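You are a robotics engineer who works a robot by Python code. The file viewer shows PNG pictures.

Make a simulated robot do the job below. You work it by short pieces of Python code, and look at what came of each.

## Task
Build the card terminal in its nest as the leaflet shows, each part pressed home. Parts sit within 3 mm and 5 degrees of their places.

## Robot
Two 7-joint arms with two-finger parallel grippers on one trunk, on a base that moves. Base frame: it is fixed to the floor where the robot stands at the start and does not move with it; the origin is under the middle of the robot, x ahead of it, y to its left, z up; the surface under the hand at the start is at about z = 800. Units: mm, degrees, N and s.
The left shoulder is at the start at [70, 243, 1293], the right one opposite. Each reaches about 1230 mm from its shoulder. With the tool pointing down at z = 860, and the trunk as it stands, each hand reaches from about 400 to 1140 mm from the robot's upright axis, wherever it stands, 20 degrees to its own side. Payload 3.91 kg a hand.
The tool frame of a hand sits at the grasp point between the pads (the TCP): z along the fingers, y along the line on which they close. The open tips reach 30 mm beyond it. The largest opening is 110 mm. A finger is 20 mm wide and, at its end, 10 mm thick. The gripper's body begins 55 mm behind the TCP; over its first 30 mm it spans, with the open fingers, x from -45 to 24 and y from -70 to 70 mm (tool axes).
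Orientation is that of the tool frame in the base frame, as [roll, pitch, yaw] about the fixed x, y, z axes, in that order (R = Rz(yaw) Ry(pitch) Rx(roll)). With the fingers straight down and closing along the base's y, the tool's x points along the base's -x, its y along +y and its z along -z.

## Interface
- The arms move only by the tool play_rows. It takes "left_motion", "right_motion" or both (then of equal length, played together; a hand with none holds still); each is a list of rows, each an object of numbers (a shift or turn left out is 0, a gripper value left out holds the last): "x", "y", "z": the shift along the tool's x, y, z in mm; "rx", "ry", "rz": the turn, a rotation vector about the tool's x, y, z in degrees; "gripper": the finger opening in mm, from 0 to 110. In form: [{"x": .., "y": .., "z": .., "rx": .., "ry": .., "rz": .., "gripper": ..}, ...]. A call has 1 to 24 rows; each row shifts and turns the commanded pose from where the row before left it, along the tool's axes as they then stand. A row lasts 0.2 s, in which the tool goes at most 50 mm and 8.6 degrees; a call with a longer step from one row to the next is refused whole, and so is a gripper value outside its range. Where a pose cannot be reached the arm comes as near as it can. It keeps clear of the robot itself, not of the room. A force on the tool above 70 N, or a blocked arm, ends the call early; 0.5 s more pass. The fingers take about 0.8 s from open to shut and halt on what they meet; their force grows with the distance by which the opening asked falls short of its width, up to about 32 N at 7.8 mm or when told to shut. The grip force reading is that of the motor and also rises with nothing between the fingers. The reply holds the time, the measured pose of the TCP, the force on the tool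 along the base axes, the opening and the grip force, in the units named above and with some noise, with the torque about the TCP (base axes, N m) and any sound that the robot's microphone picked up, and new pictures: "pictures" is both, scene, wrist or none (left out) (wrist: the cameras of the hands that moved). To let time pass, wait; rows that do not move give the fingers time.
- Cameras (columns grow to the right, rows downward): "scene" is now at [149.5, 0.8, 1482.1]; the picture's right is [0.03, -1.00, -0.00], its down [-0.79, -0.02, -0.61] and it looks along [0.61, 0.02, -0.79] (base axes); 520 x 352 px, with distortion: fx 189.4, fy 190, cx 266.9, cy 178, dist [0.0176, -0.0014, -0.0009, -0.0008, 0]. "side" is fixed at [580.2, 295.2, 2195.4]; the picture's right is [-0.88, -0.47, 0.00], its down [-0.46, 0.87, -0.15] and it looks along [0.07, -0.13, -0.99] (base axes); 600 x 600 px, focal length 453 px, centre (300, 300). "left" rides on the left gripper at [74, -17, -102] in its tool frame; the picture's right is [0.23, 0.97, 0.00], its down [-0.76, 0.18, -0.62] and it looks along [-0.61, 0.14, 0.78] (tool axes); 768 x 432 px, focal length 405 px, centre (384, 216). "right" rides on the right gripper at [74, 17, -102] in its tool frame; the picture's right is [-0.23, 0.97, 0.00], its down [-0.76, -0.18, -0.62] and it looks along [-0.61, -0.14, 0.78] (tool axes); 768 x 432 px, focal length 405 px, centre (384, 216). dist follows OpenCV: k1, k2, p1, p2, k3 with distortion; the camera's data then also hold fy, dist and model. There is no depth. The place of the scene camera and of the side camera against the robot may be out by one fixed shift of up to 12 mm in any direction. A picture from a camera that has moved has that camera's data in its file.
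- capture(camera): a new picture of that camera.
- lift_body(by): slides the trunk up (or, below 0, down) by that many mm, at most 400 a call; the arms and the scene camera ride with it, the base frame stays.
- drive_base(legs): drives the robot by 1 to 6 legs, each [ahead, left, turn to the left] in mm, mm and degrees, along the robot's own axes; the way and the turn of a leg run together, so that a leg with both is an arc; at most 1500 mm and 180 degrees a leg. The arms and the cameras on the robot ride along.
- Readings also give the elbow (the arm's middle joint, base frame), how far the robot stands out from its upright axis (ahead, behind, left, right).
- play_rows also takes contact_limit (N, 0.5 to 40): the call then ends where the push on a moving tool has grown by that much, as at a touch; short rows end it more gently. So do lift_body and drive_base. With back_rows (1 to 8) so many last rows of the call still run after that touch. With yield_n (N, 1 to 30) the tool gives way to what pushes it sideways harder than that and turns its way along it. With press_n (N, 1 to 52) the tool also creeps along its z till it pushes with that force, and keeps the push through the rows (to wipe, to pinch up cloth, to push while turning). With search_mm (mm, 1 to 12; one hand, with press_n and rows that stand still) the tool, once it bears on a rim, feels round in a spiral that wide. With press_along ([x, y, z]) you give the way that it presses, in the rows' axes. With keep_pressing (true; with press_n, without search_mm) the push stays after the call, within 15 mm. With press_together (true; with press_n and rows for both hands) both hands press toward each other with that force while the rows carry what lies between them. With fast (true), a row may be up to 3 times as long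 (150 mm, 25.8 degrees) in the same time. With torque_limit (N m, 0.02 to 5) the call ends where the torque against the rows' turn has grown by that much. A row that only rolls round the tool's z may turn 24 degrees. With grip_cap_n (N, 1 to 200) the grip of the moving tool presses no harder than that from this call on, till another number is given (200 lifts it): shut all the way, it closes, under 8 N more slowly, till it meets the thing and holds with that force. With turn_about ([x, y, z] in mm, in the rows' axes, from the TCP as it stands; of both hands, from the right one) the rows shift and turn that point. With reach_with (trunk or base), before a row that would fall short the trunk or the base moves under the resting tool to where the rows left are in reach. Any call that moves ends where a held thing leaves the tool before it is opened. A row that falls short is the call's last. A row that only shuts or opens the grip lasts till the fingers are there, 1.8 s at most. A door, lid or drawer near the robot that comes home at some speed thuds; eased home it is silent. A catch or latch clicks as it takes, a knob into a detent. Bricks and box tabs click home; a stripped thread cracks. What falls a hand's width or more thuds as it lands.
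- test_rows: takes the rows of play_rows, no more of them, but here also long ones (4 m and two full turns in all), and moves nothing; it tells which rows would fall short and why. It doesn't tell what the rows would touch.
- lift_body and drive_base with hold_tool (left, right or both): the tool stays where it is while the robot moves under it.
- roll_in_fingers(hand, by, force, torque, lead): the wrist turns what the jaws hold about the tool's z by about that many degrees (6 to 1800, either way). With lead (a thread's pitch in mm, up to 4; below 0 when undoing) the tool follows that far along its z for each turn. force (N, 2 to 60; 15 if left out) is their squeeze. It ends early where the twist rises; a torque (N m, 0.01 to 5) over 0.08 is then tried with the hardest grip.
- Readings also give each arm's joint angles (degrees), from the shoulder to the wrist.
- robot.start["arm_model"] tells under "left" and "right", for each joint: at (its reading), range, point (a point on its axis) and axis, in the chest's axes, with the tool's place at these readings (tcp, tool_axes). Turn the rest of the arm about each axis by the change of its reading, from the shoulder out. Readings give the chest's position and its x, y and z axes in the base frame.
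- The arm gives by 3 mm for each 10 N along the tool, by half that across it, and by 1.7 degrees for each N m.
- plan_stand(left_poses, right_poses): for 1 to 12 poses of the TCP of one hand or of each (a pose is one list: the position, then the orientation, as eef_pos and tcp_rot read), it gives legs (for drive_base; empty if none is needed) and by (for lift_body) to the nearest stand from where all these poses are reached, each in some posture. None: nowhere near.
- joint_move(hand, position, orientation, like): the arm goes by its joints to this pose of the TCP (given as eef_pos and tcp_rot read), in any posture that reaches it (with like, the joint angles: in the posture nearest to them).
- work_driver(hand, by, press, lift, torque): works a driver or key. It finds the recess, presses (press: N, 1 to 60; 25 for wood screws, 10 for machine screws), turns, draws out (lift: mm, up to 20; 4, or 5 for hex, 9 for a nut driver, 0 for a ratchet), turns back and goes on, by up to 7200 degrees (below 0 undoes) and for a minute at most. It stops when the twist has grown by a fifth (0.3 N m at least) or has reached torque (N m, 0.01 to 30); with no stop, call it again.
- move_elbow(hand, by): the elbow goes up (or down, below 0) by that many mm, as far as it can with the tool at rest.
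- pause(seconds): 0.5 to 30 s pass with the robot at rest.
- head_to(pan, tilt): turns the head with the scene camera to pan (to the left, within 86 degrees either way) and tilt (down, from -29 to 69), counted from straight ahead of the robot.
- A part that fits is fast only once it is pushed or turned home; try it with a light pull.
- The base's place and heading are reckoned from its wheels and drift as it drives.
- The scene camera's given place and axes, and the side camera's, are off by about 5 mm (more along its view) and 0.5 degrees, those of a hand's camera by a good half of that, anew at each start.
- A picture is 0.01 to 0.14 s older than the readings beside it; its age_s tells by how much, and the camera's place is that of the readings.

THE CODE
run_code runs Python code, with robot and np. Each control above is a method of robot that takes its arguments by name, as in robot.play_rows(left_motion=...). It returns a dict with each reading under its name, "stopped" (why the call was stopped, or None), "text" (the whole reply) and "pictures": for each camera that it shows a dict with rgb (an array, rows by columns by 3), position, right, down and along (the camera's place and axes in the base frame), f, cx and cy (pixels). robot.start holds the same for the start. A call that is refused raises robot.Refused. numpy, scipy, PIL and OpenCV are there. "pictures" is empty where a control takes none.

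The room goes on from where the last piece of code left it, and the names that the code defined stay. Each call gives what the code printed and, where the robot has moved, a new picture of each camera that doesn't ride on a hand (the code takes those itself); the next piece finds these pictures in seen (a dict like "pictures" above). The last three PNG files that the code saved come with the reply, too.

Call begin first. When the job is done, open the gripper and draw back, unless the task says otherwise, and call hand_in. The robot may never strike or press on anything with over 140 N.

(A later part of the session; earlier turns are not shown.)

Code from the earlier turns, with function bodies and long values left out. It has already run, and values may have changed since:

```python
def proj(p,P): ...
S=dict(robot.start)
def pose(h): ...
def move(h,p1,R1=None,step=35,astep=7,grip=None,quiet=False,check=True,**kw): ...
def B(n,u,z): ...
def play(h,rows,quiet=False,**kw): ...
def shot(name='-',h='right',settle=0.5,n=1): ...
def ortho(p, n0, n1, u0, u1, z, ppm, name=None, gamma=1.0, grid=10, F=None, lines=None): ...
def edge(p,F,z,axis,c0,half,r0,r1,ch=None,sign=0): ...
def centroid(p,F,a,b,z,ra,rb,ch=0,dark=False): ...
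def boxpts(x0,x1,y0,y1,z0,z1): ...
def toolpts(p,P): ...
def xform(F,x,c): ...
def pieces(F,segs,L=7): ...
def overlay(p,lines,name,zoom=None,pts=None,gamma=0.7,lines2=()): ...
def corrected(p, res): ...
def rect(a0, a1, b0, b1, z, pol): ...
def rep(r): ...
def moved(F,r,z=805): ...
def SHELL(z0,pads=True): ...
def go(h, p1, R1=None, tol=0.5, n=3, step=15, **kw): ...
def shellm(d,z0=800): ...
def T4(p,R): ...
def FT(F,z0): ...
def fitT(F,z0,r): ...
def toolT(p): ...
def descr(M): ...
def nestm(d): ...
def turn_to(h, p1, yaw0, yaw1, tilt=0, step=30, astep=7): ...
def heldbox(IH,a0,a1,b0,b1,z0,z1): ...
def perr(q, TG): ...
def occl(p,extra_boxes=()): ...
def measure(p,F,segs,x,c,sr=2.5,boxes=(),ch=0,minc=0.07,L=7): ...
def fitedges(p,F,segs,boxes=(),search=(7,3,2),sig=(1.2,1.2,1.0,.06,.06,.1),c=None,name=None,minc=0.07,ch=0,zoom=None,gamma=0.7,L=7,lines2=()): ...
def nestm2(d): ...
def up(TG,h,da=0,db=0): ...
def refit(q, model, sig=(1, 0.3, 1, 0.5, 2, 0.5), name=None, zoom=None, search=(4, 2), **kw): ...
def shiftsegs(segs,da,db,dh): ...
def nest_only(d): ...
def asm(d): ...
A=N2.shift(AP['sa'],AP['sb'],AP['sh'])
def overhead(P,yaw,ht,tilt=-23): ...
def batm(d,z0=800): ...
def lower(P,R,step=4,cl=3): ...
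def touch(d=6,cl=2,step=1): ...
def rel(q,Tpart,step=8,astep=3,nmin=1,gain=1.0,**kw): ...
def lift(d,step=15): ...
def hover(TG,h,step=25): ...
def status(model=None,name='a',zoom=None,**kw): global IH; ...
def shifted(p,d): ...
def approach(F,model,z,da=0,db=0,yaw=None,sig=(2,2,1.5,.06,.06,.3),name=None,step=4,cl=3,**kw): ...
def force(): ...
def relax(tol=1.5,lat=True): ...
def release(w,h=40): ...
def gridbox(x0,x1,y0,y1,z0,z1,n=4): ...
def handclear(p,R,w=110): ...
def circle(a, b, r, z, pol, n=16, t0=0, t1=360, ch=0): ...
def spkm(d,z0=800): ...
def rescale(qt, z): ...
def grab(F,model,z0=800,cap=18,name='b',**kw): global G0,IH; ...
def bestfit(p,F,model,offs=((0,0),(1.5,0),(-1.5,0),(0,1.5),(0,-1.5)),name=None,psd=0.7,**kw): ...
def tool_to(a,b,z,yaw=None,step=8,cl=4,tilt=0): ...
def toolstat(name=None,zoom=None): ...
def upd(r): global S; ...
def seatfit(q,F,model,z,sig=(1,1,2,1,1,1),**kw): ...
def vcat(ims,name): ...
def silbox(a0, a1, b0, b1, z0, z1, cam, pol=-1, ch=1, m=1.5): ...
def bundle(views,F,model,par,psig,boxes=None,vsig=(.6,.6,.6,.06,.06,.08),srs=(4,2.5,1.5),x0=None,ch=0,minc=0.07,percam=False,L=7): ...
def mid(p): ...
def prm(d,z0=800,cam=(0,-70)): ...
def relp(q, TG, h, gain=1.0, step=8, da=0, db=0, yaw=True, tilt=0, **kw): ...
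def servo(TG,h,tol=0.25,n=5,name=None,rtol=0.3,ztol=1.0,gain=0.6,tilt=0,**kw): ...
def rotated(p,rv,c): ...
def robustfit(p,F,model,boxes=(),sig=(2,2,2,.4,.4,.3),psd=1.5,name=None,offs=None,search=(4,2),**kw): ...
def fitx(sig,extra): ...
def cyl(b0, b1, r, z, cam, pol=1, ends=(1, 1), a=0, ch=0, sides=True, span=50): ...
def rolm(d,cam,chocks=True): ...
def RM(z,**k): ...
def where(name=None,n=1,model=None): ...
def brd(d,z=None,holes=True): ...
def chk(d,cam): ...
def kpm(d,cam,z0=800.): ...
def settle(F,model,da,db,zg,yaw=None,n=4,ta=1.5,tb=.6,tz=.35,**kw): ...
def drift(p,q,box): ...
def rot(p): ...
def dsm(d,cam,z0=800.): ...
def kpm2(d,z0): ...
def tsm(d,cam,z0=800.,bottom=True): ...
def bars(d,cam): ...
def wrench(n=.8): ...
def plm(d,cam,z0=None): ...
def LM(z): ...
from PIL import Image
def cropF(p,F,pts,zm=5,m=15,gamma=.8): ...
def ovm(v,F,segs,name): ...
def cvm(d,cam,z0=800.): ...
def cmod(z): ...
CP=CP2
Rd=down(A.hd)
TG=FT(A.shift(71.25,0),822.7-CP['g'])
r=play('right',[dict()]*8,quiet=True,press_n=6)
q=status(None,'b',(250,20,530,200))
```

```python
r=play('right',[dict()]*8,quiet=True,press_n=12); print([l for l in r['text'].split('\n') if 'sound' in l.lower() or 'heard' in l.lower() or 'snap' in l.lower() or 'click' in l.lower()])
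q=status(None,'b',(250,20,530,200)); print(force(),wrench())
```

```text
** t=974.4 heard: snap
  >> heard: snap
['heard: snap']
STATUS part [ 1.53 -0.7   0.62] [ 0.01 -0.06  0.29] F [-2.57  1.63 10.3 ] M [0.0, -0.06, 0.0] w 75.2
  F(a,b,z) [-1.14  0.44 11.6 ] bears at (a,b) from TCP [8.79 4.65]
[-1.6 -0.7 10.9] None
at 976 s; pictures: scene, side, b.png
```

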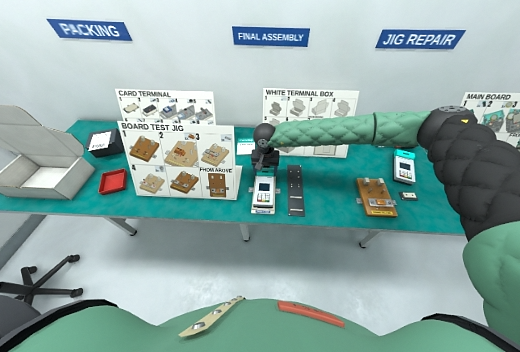

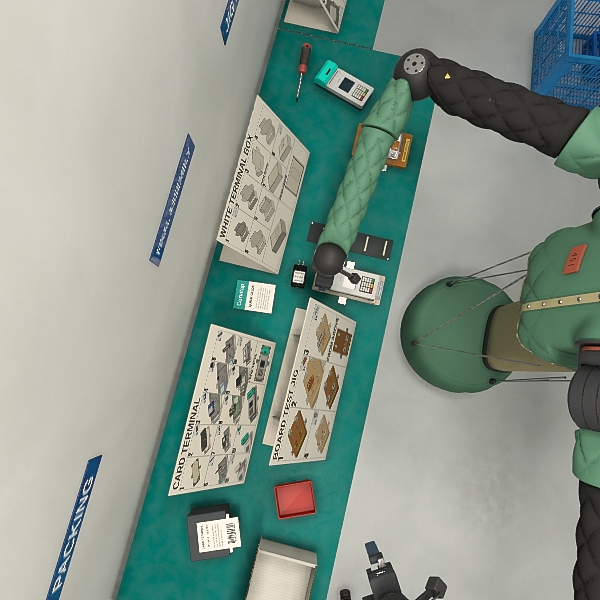

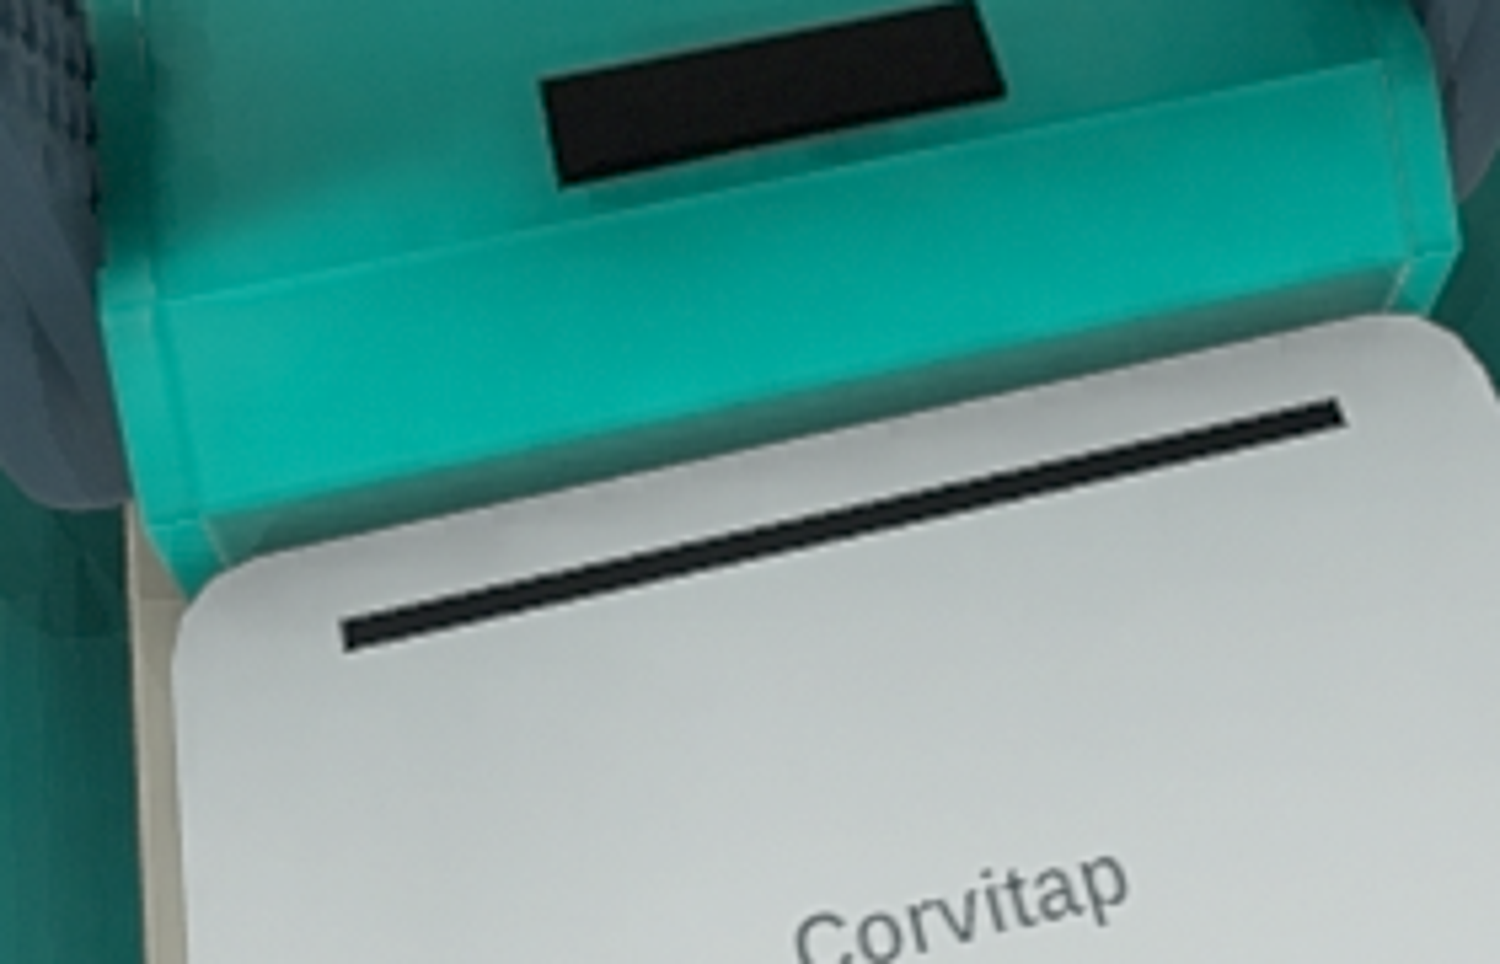

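```python
r=play('right',[dict()]*8,quiet=True,press_n=18); wrench()
relax()
q=status(None,'b',(250,20,530,200))
play('right',[dict(gripper=84)],quiet=True); play('right',[dict(gripper=94)]*2,quiet=True); print(S['right_grip_width'],force())
lift(12,4); lift(36,12)
HB=[]
q=where('a',n=2); print(A.inv(q['tp']),q['off'],q['fit']['n'],q['fit']['rms'])
Fc=A.shift(71.25,0)
r=seatfit(q,Fc,cvm(CP,Fc.inv(q['position']),817.4),835,sig=(1,1,1.5,.7,.7,1),L=5,minc=.05,name='c',zoom=(230,0,540,220))
```

```text
F(a,b,z) [-3.18  0.75 17.4 ] bears at (a,b) from TCP [8.35 2.8 ]
relax [-1.   0.6 -1.8] 4
STATUS part [ 0.67 -0.46  0.88] [-0.01 -0.12  0.27] F [0.75 0.29 0.3 ] M [0.02, -0.12, -0.03] w 75.2
94.4 [ 0.2  0.  -0.2]
[ 70.39   1.94 905.14] [1.36 0.1  1.17] 71 0.20740004650982724
  seat [-0.21 -0.39  1.41] rot [-0.07  0.12 -0.01] n 71 rms 0.16 sd [0.09 0.07 0.18 0.31 0.16 0.15]
at 988 s; pictures: scene, side, b.png, a.png, c.png
```

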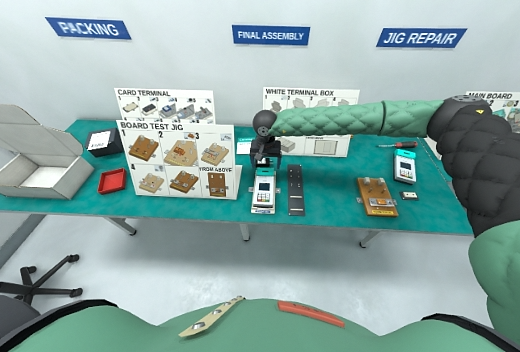

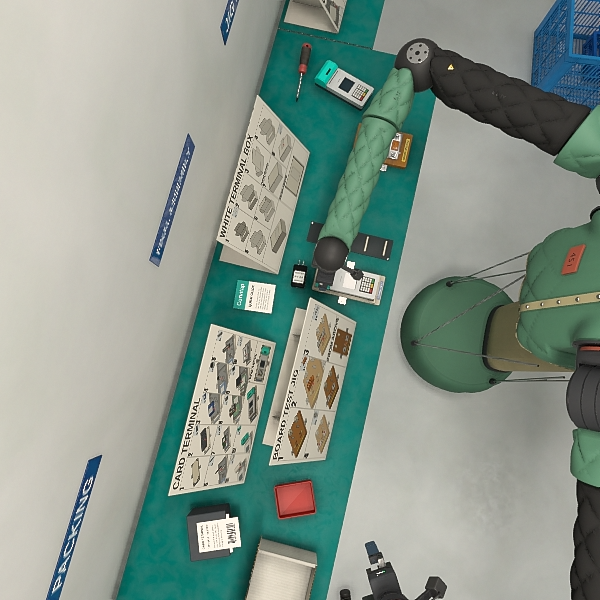

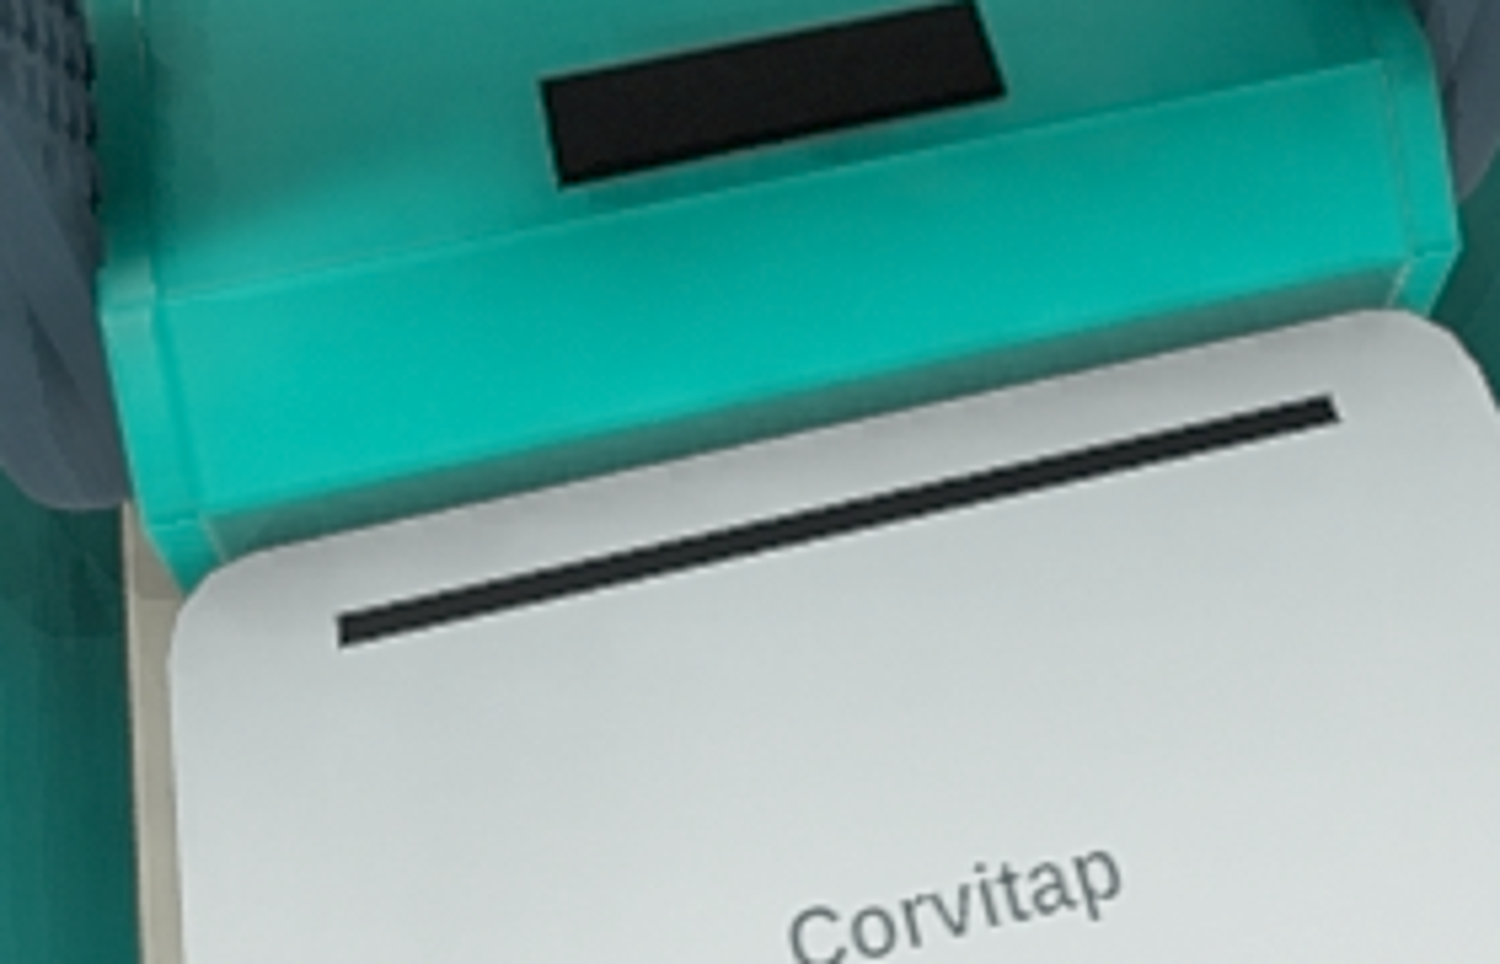

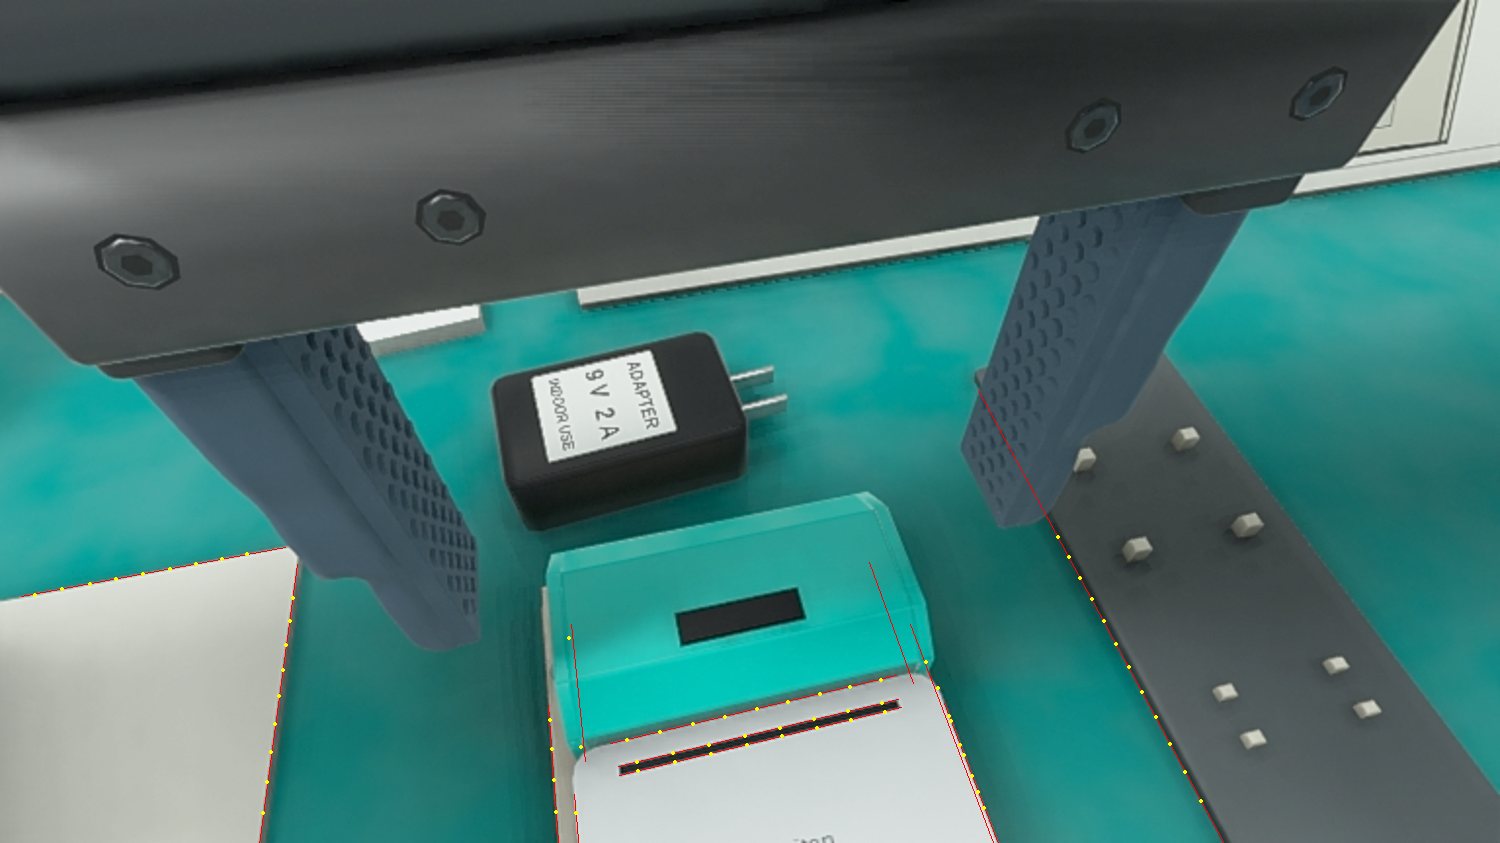

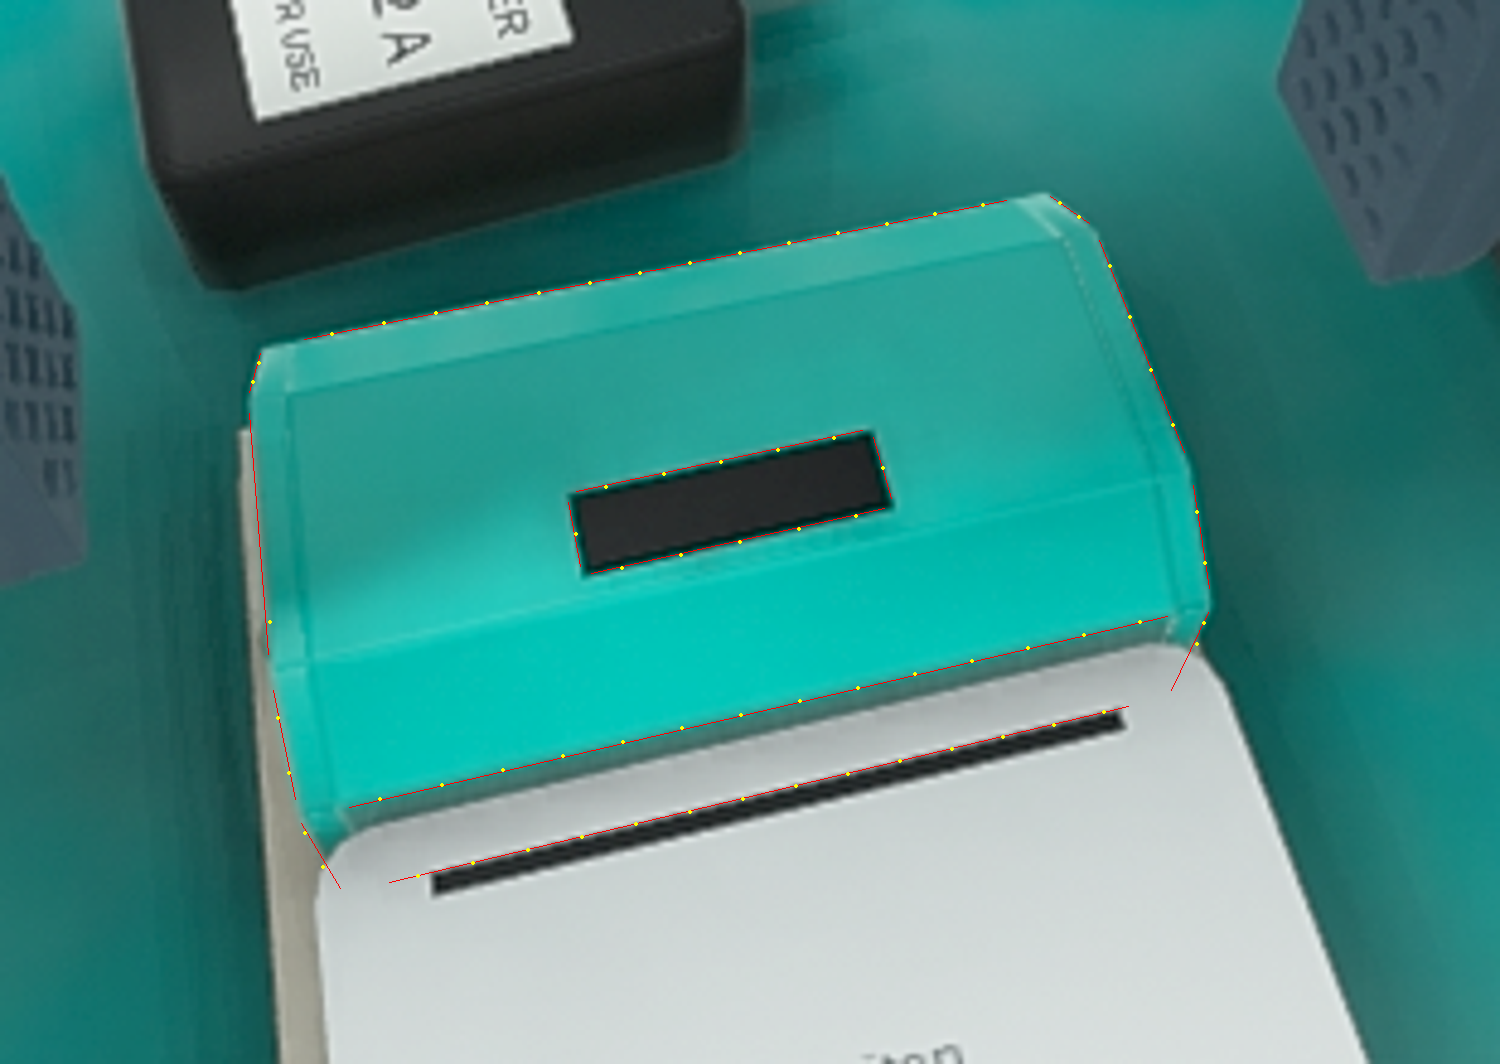

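```python
lift(30,15)
move('right',A(45,105,935),Rd,step=25,grip=110,quiet=True)
turn_to('right',A(45,105,935),A.hd,A.hd+90)
move('right',A(45,105,885),step=15,quiet=True)
pS=shot('a',n=3); pS=mid(pS)
U=proj(pS,np.array([A(a,38.6,z) for a in(0,100) for z in(800,856)])); x0,y0=np.maximum(U.min(0)-15,0).astype(int); x1,y1=np.minimum(U.max(0)+15,[767,431]).astype(int)
overlay(pS,[],'b',(x0,y0,x1,y1))
```

```text
>> right hand out of reach, approached as far as the arm can: row 13 (row 13: joint 7 at its end (1 is at the shoulder); short by 1.0 mm and 6.0 degrees)
turn_to [598.47 282.84 934.3 ] [106.1, 30.1, -128.9, 116.0, -89.9, 56.1, -172.2]
at 996 s; pictures: scene, side, a.png, b.png
```

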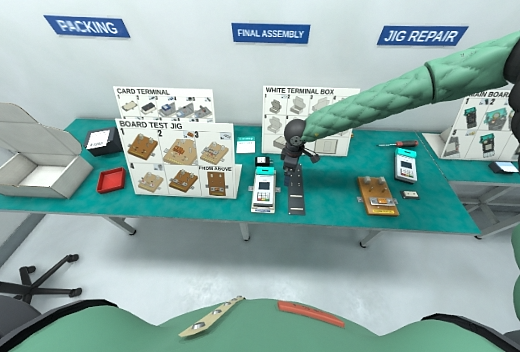

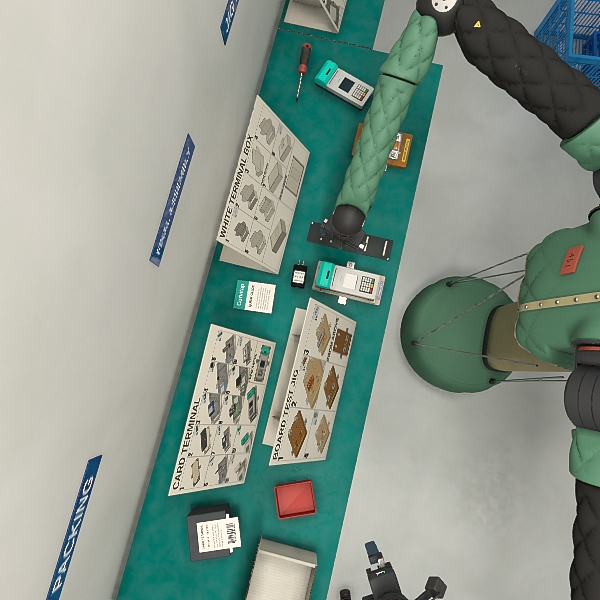

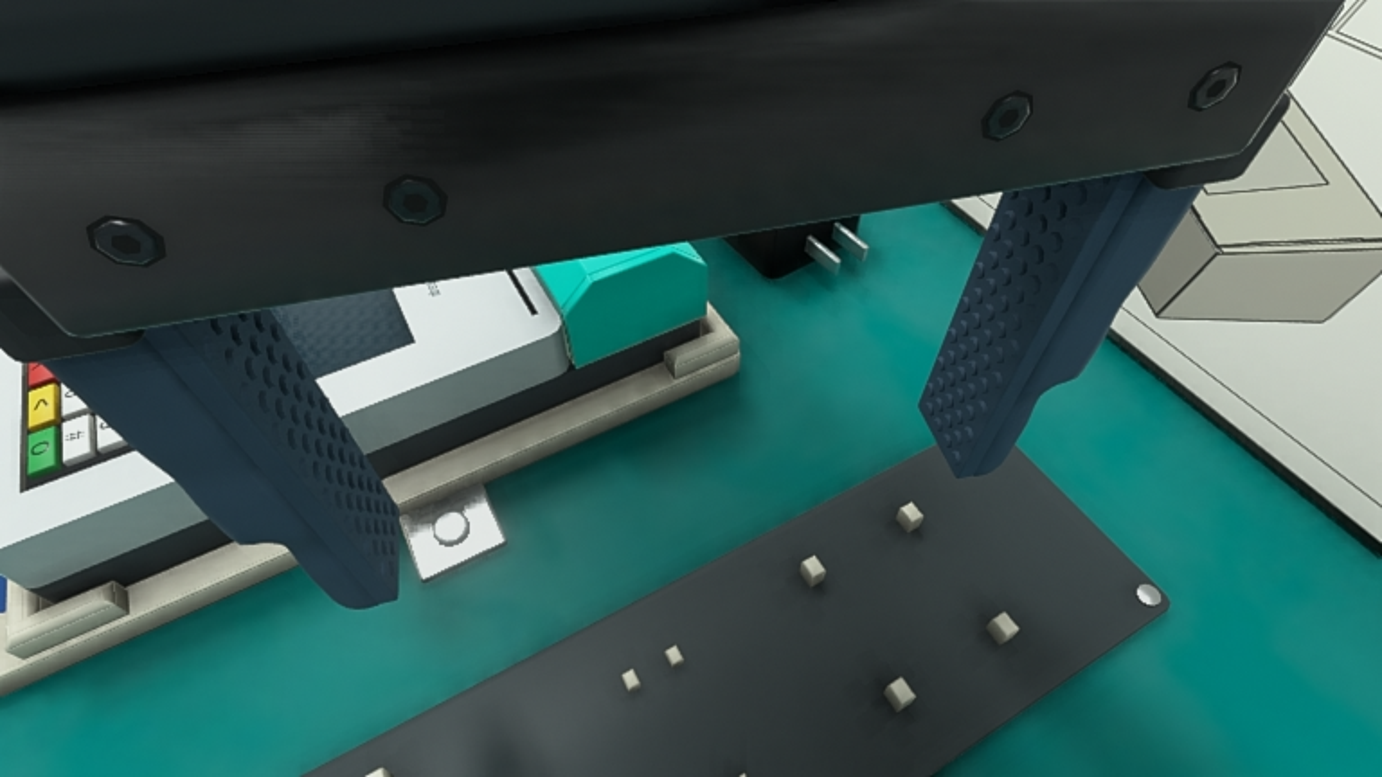

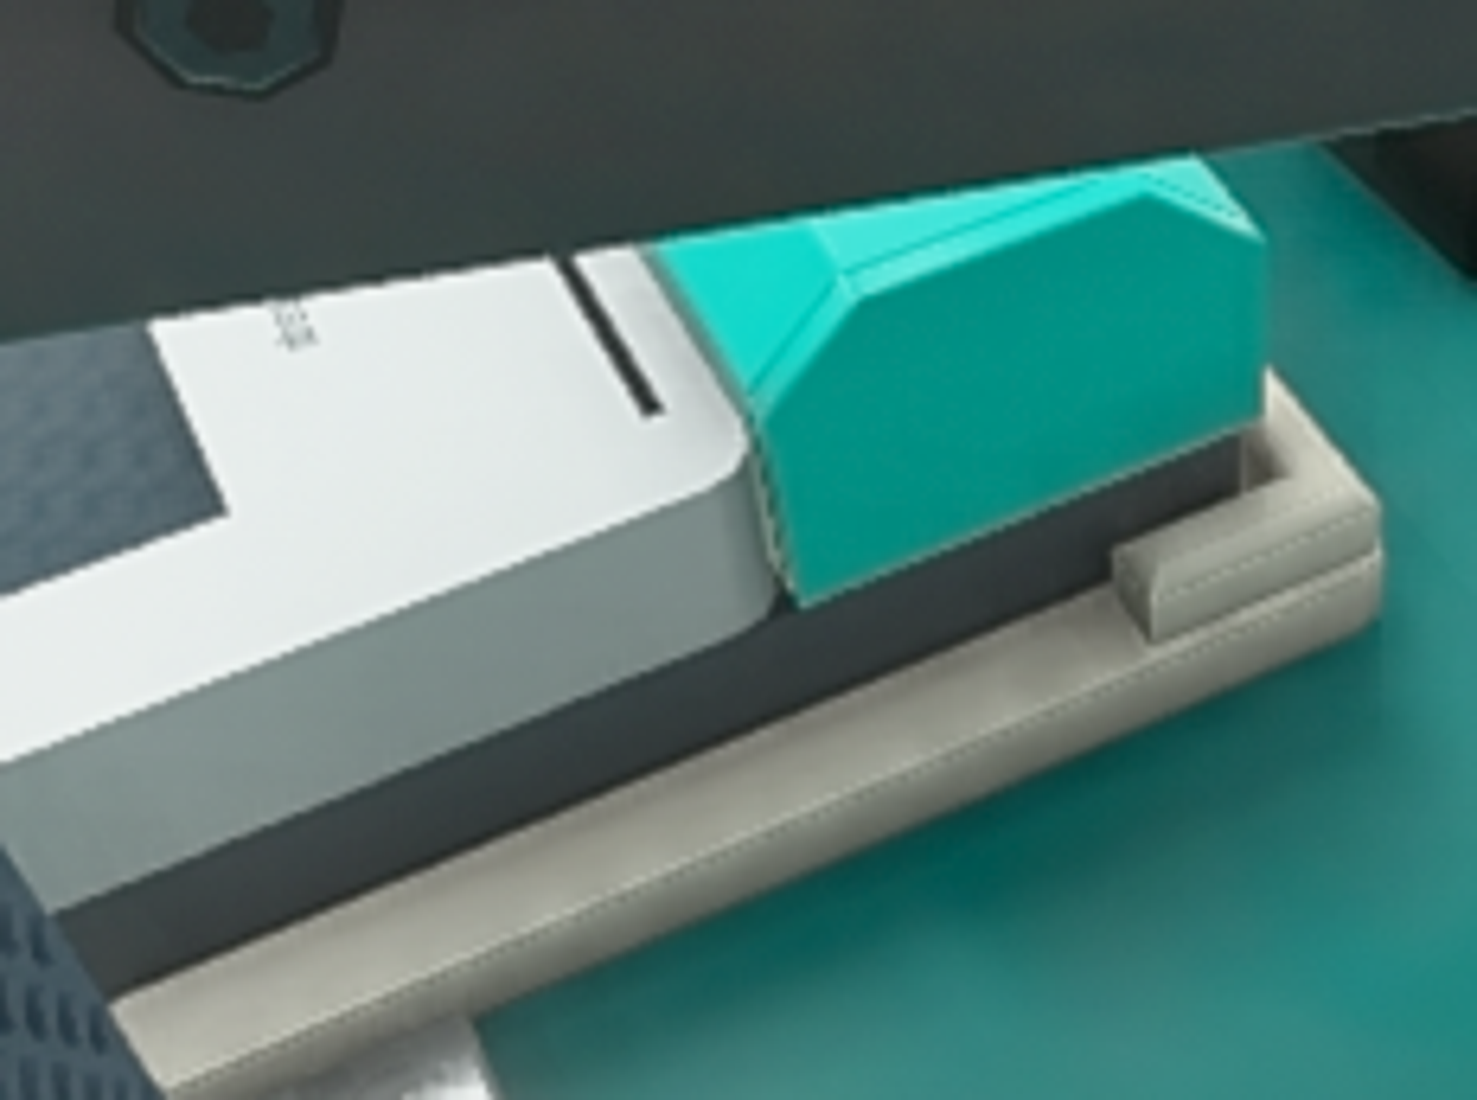

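```python
lift(60,20)
p0,Ra=pose('right'); y0=(np.degrees(np.arctan2(-Ra[1,0],-Ra[0,0]))); print(y0)
turn_to('right',A(0,110,975),y0,A.hd)
P=A(-45,25,990); print(handclear(P,Rd,110))
move('right',P,Rd,step=20,quiet=True)
pT=mid(shot('a',n=3))
ortho(pT,-115,110,-70,70,840,5,'b',F=A,gamma=.8,grid=20)
```

```text
>> right hand out of reach, approached as far as the arm can: row 3 (row 3: joint 7 at its end (1 is at the shoulder); short by 12.0 mm and 0.0 degrees)
88.00000000000001
turn_to [553.77 283.71 974.5 ] [107.8, 32.9, -125.6, 122.8, -91.4, 60.8, -93.4]
{'btj': 83, 'wtb': 299}
at 1001 s; pictures: scene, side, a.png, b.png
```

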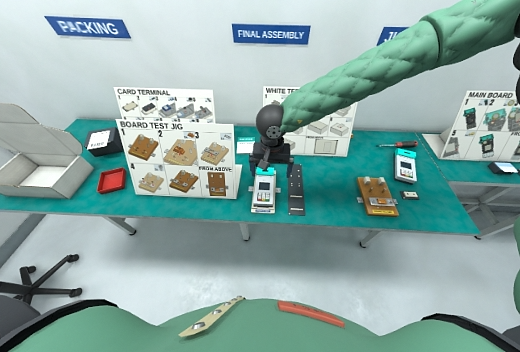

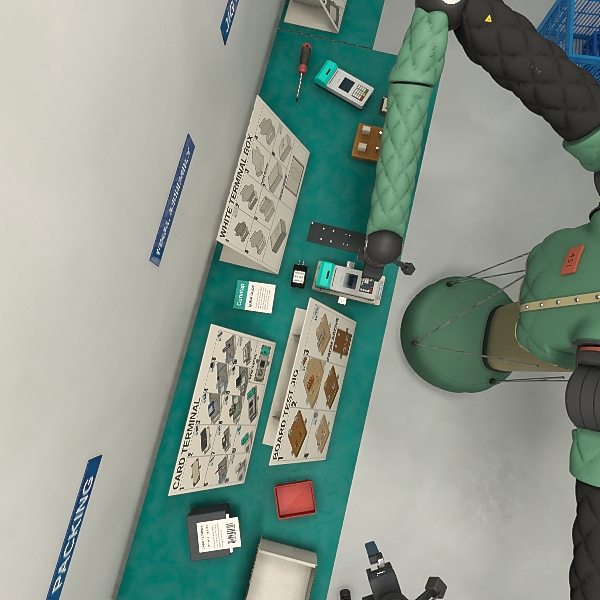

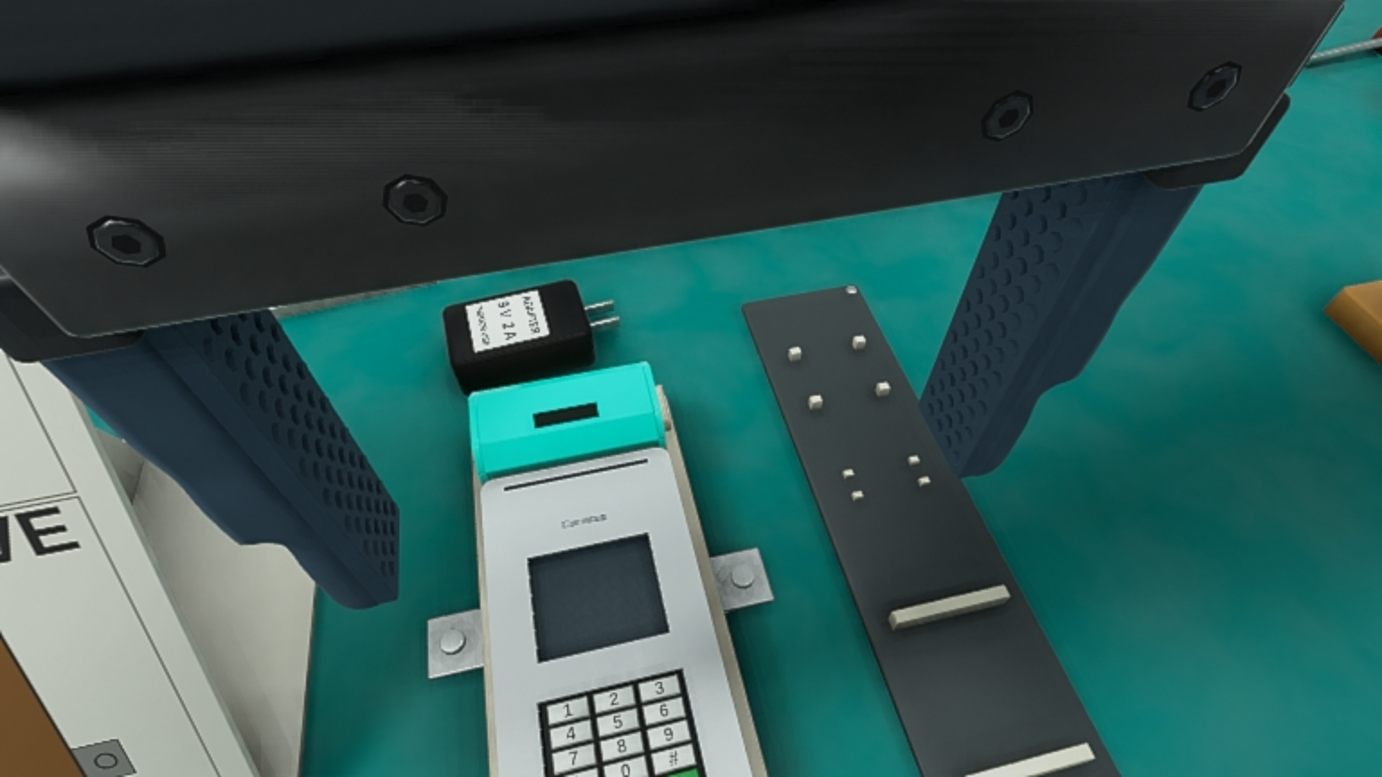

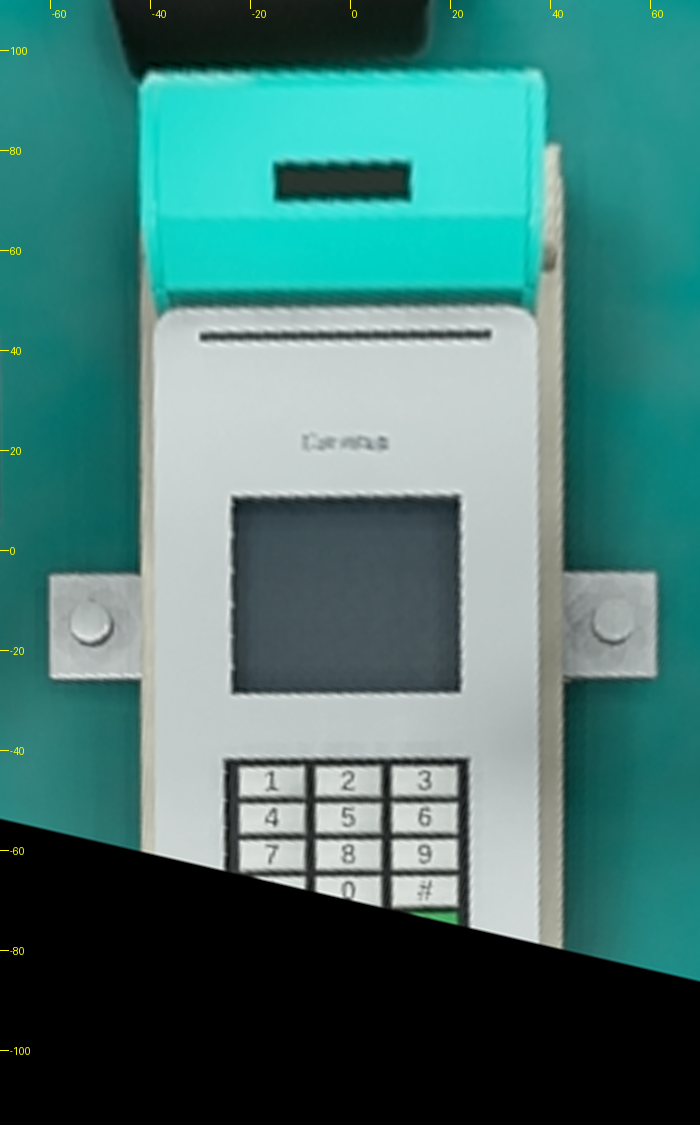

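```python
move('right',A(-120,150,1040),Rd,step=30,quiet=True)
move('right',B(330,520,1100),Rd,step=30)
upd(robot.pause(seconds=2))
s0=robot.start['pictures']['side']['rgb']; s1=robot.capture(camera='side')['pictures']['side']['rgb']
I=Image.fromarray(np.hstack([s0[:,130:460],s1[:,130:460]])); I.resize((I.width*2,I.height*2),Image.LANCZOS).save('a.png')
print(S['left_grip_width'],S['right_grip_width'],S['left_eef_pos'],S['right_eef_pos'])
```

```text
>> right hand out of reach, approached as far as the arm can: row 3 (row 3: joint 4 at its end (1 is at the shoulder); short by 20.0 mm and 0.0 degrees)
right t 1004.5 pos [494.4, -257.5, 1056.7] rot [180.0, -0.3, -166.0] F [-0.7, 0.4, 0.2] M [-0.05, 0.03, -0.02] w 110.1 gf 0.0 stop None
110.2 110.1 [258.8, 569.3, 1262.3] [494.2, -257.9, 1056.8]
at 1007 s; pictures: scene, side, a.png
```

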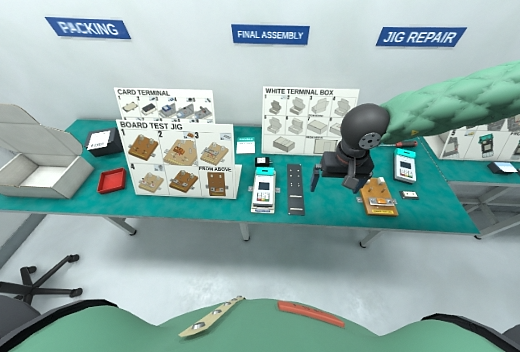

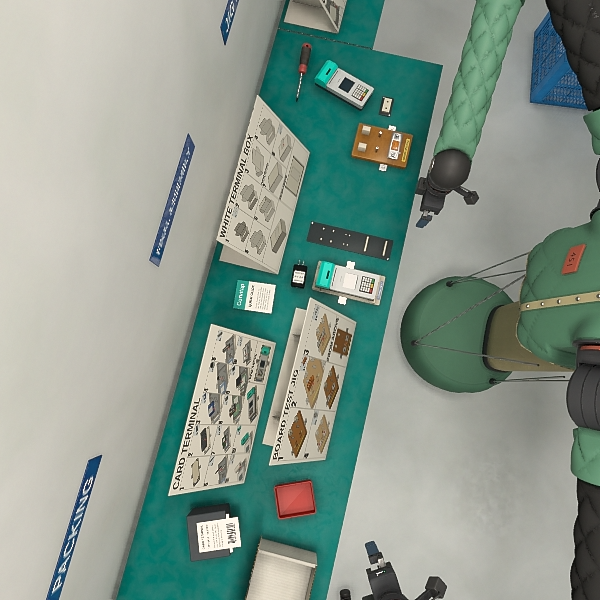

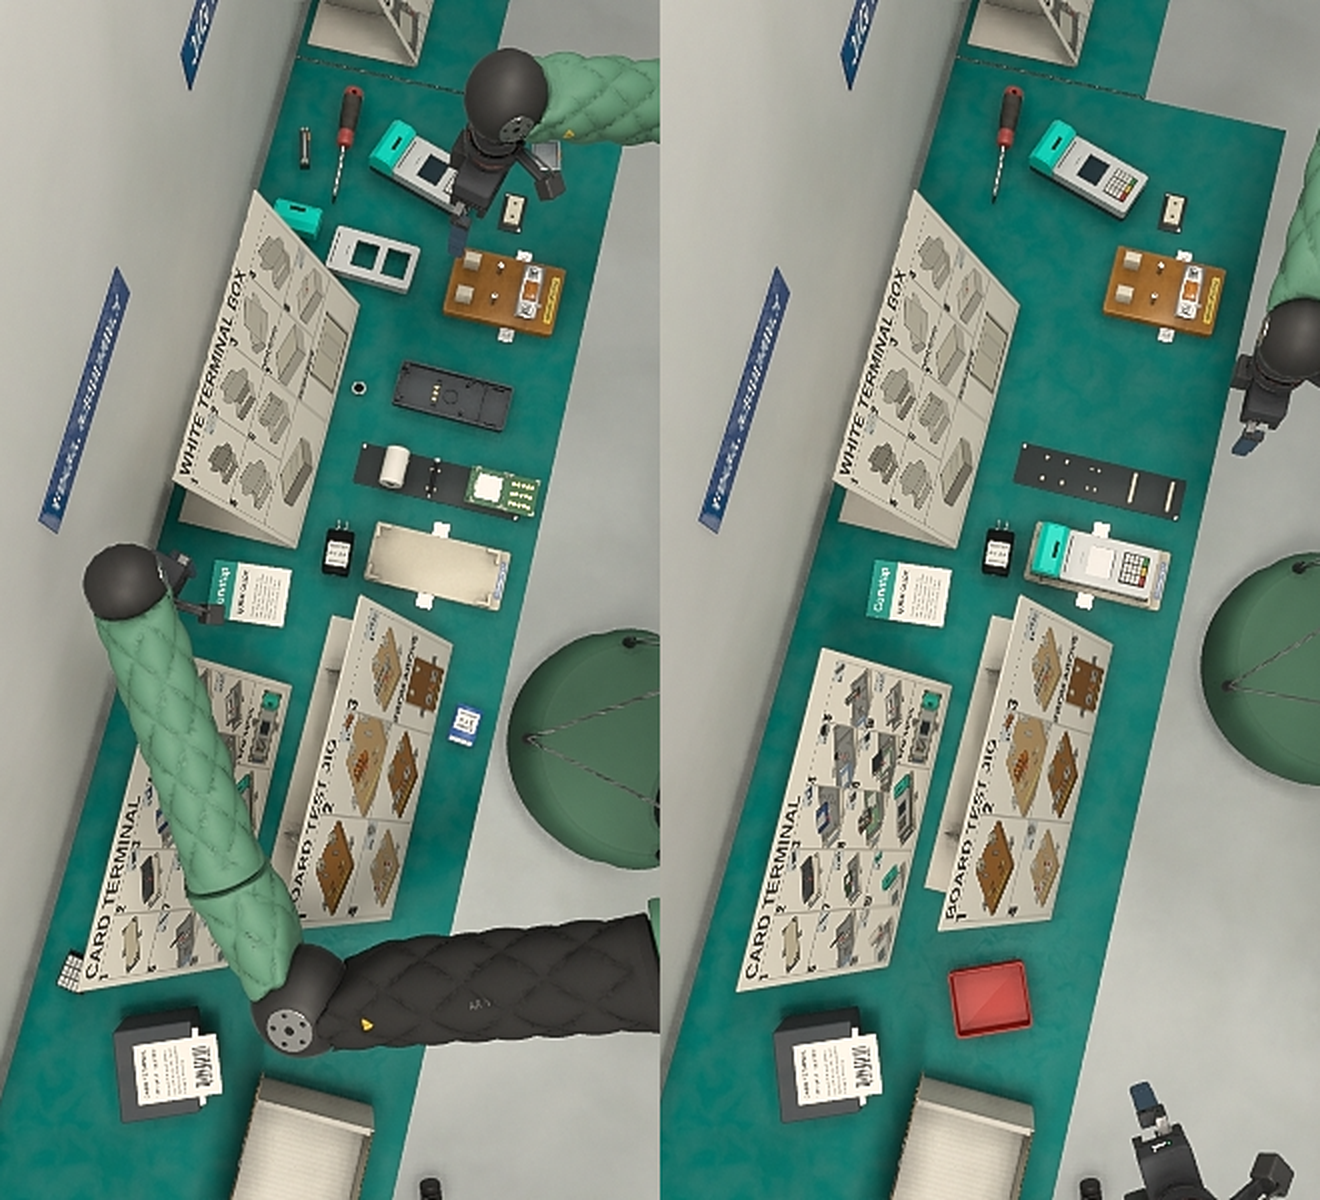

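Request:
hand_in()

```text
Handed in.
```

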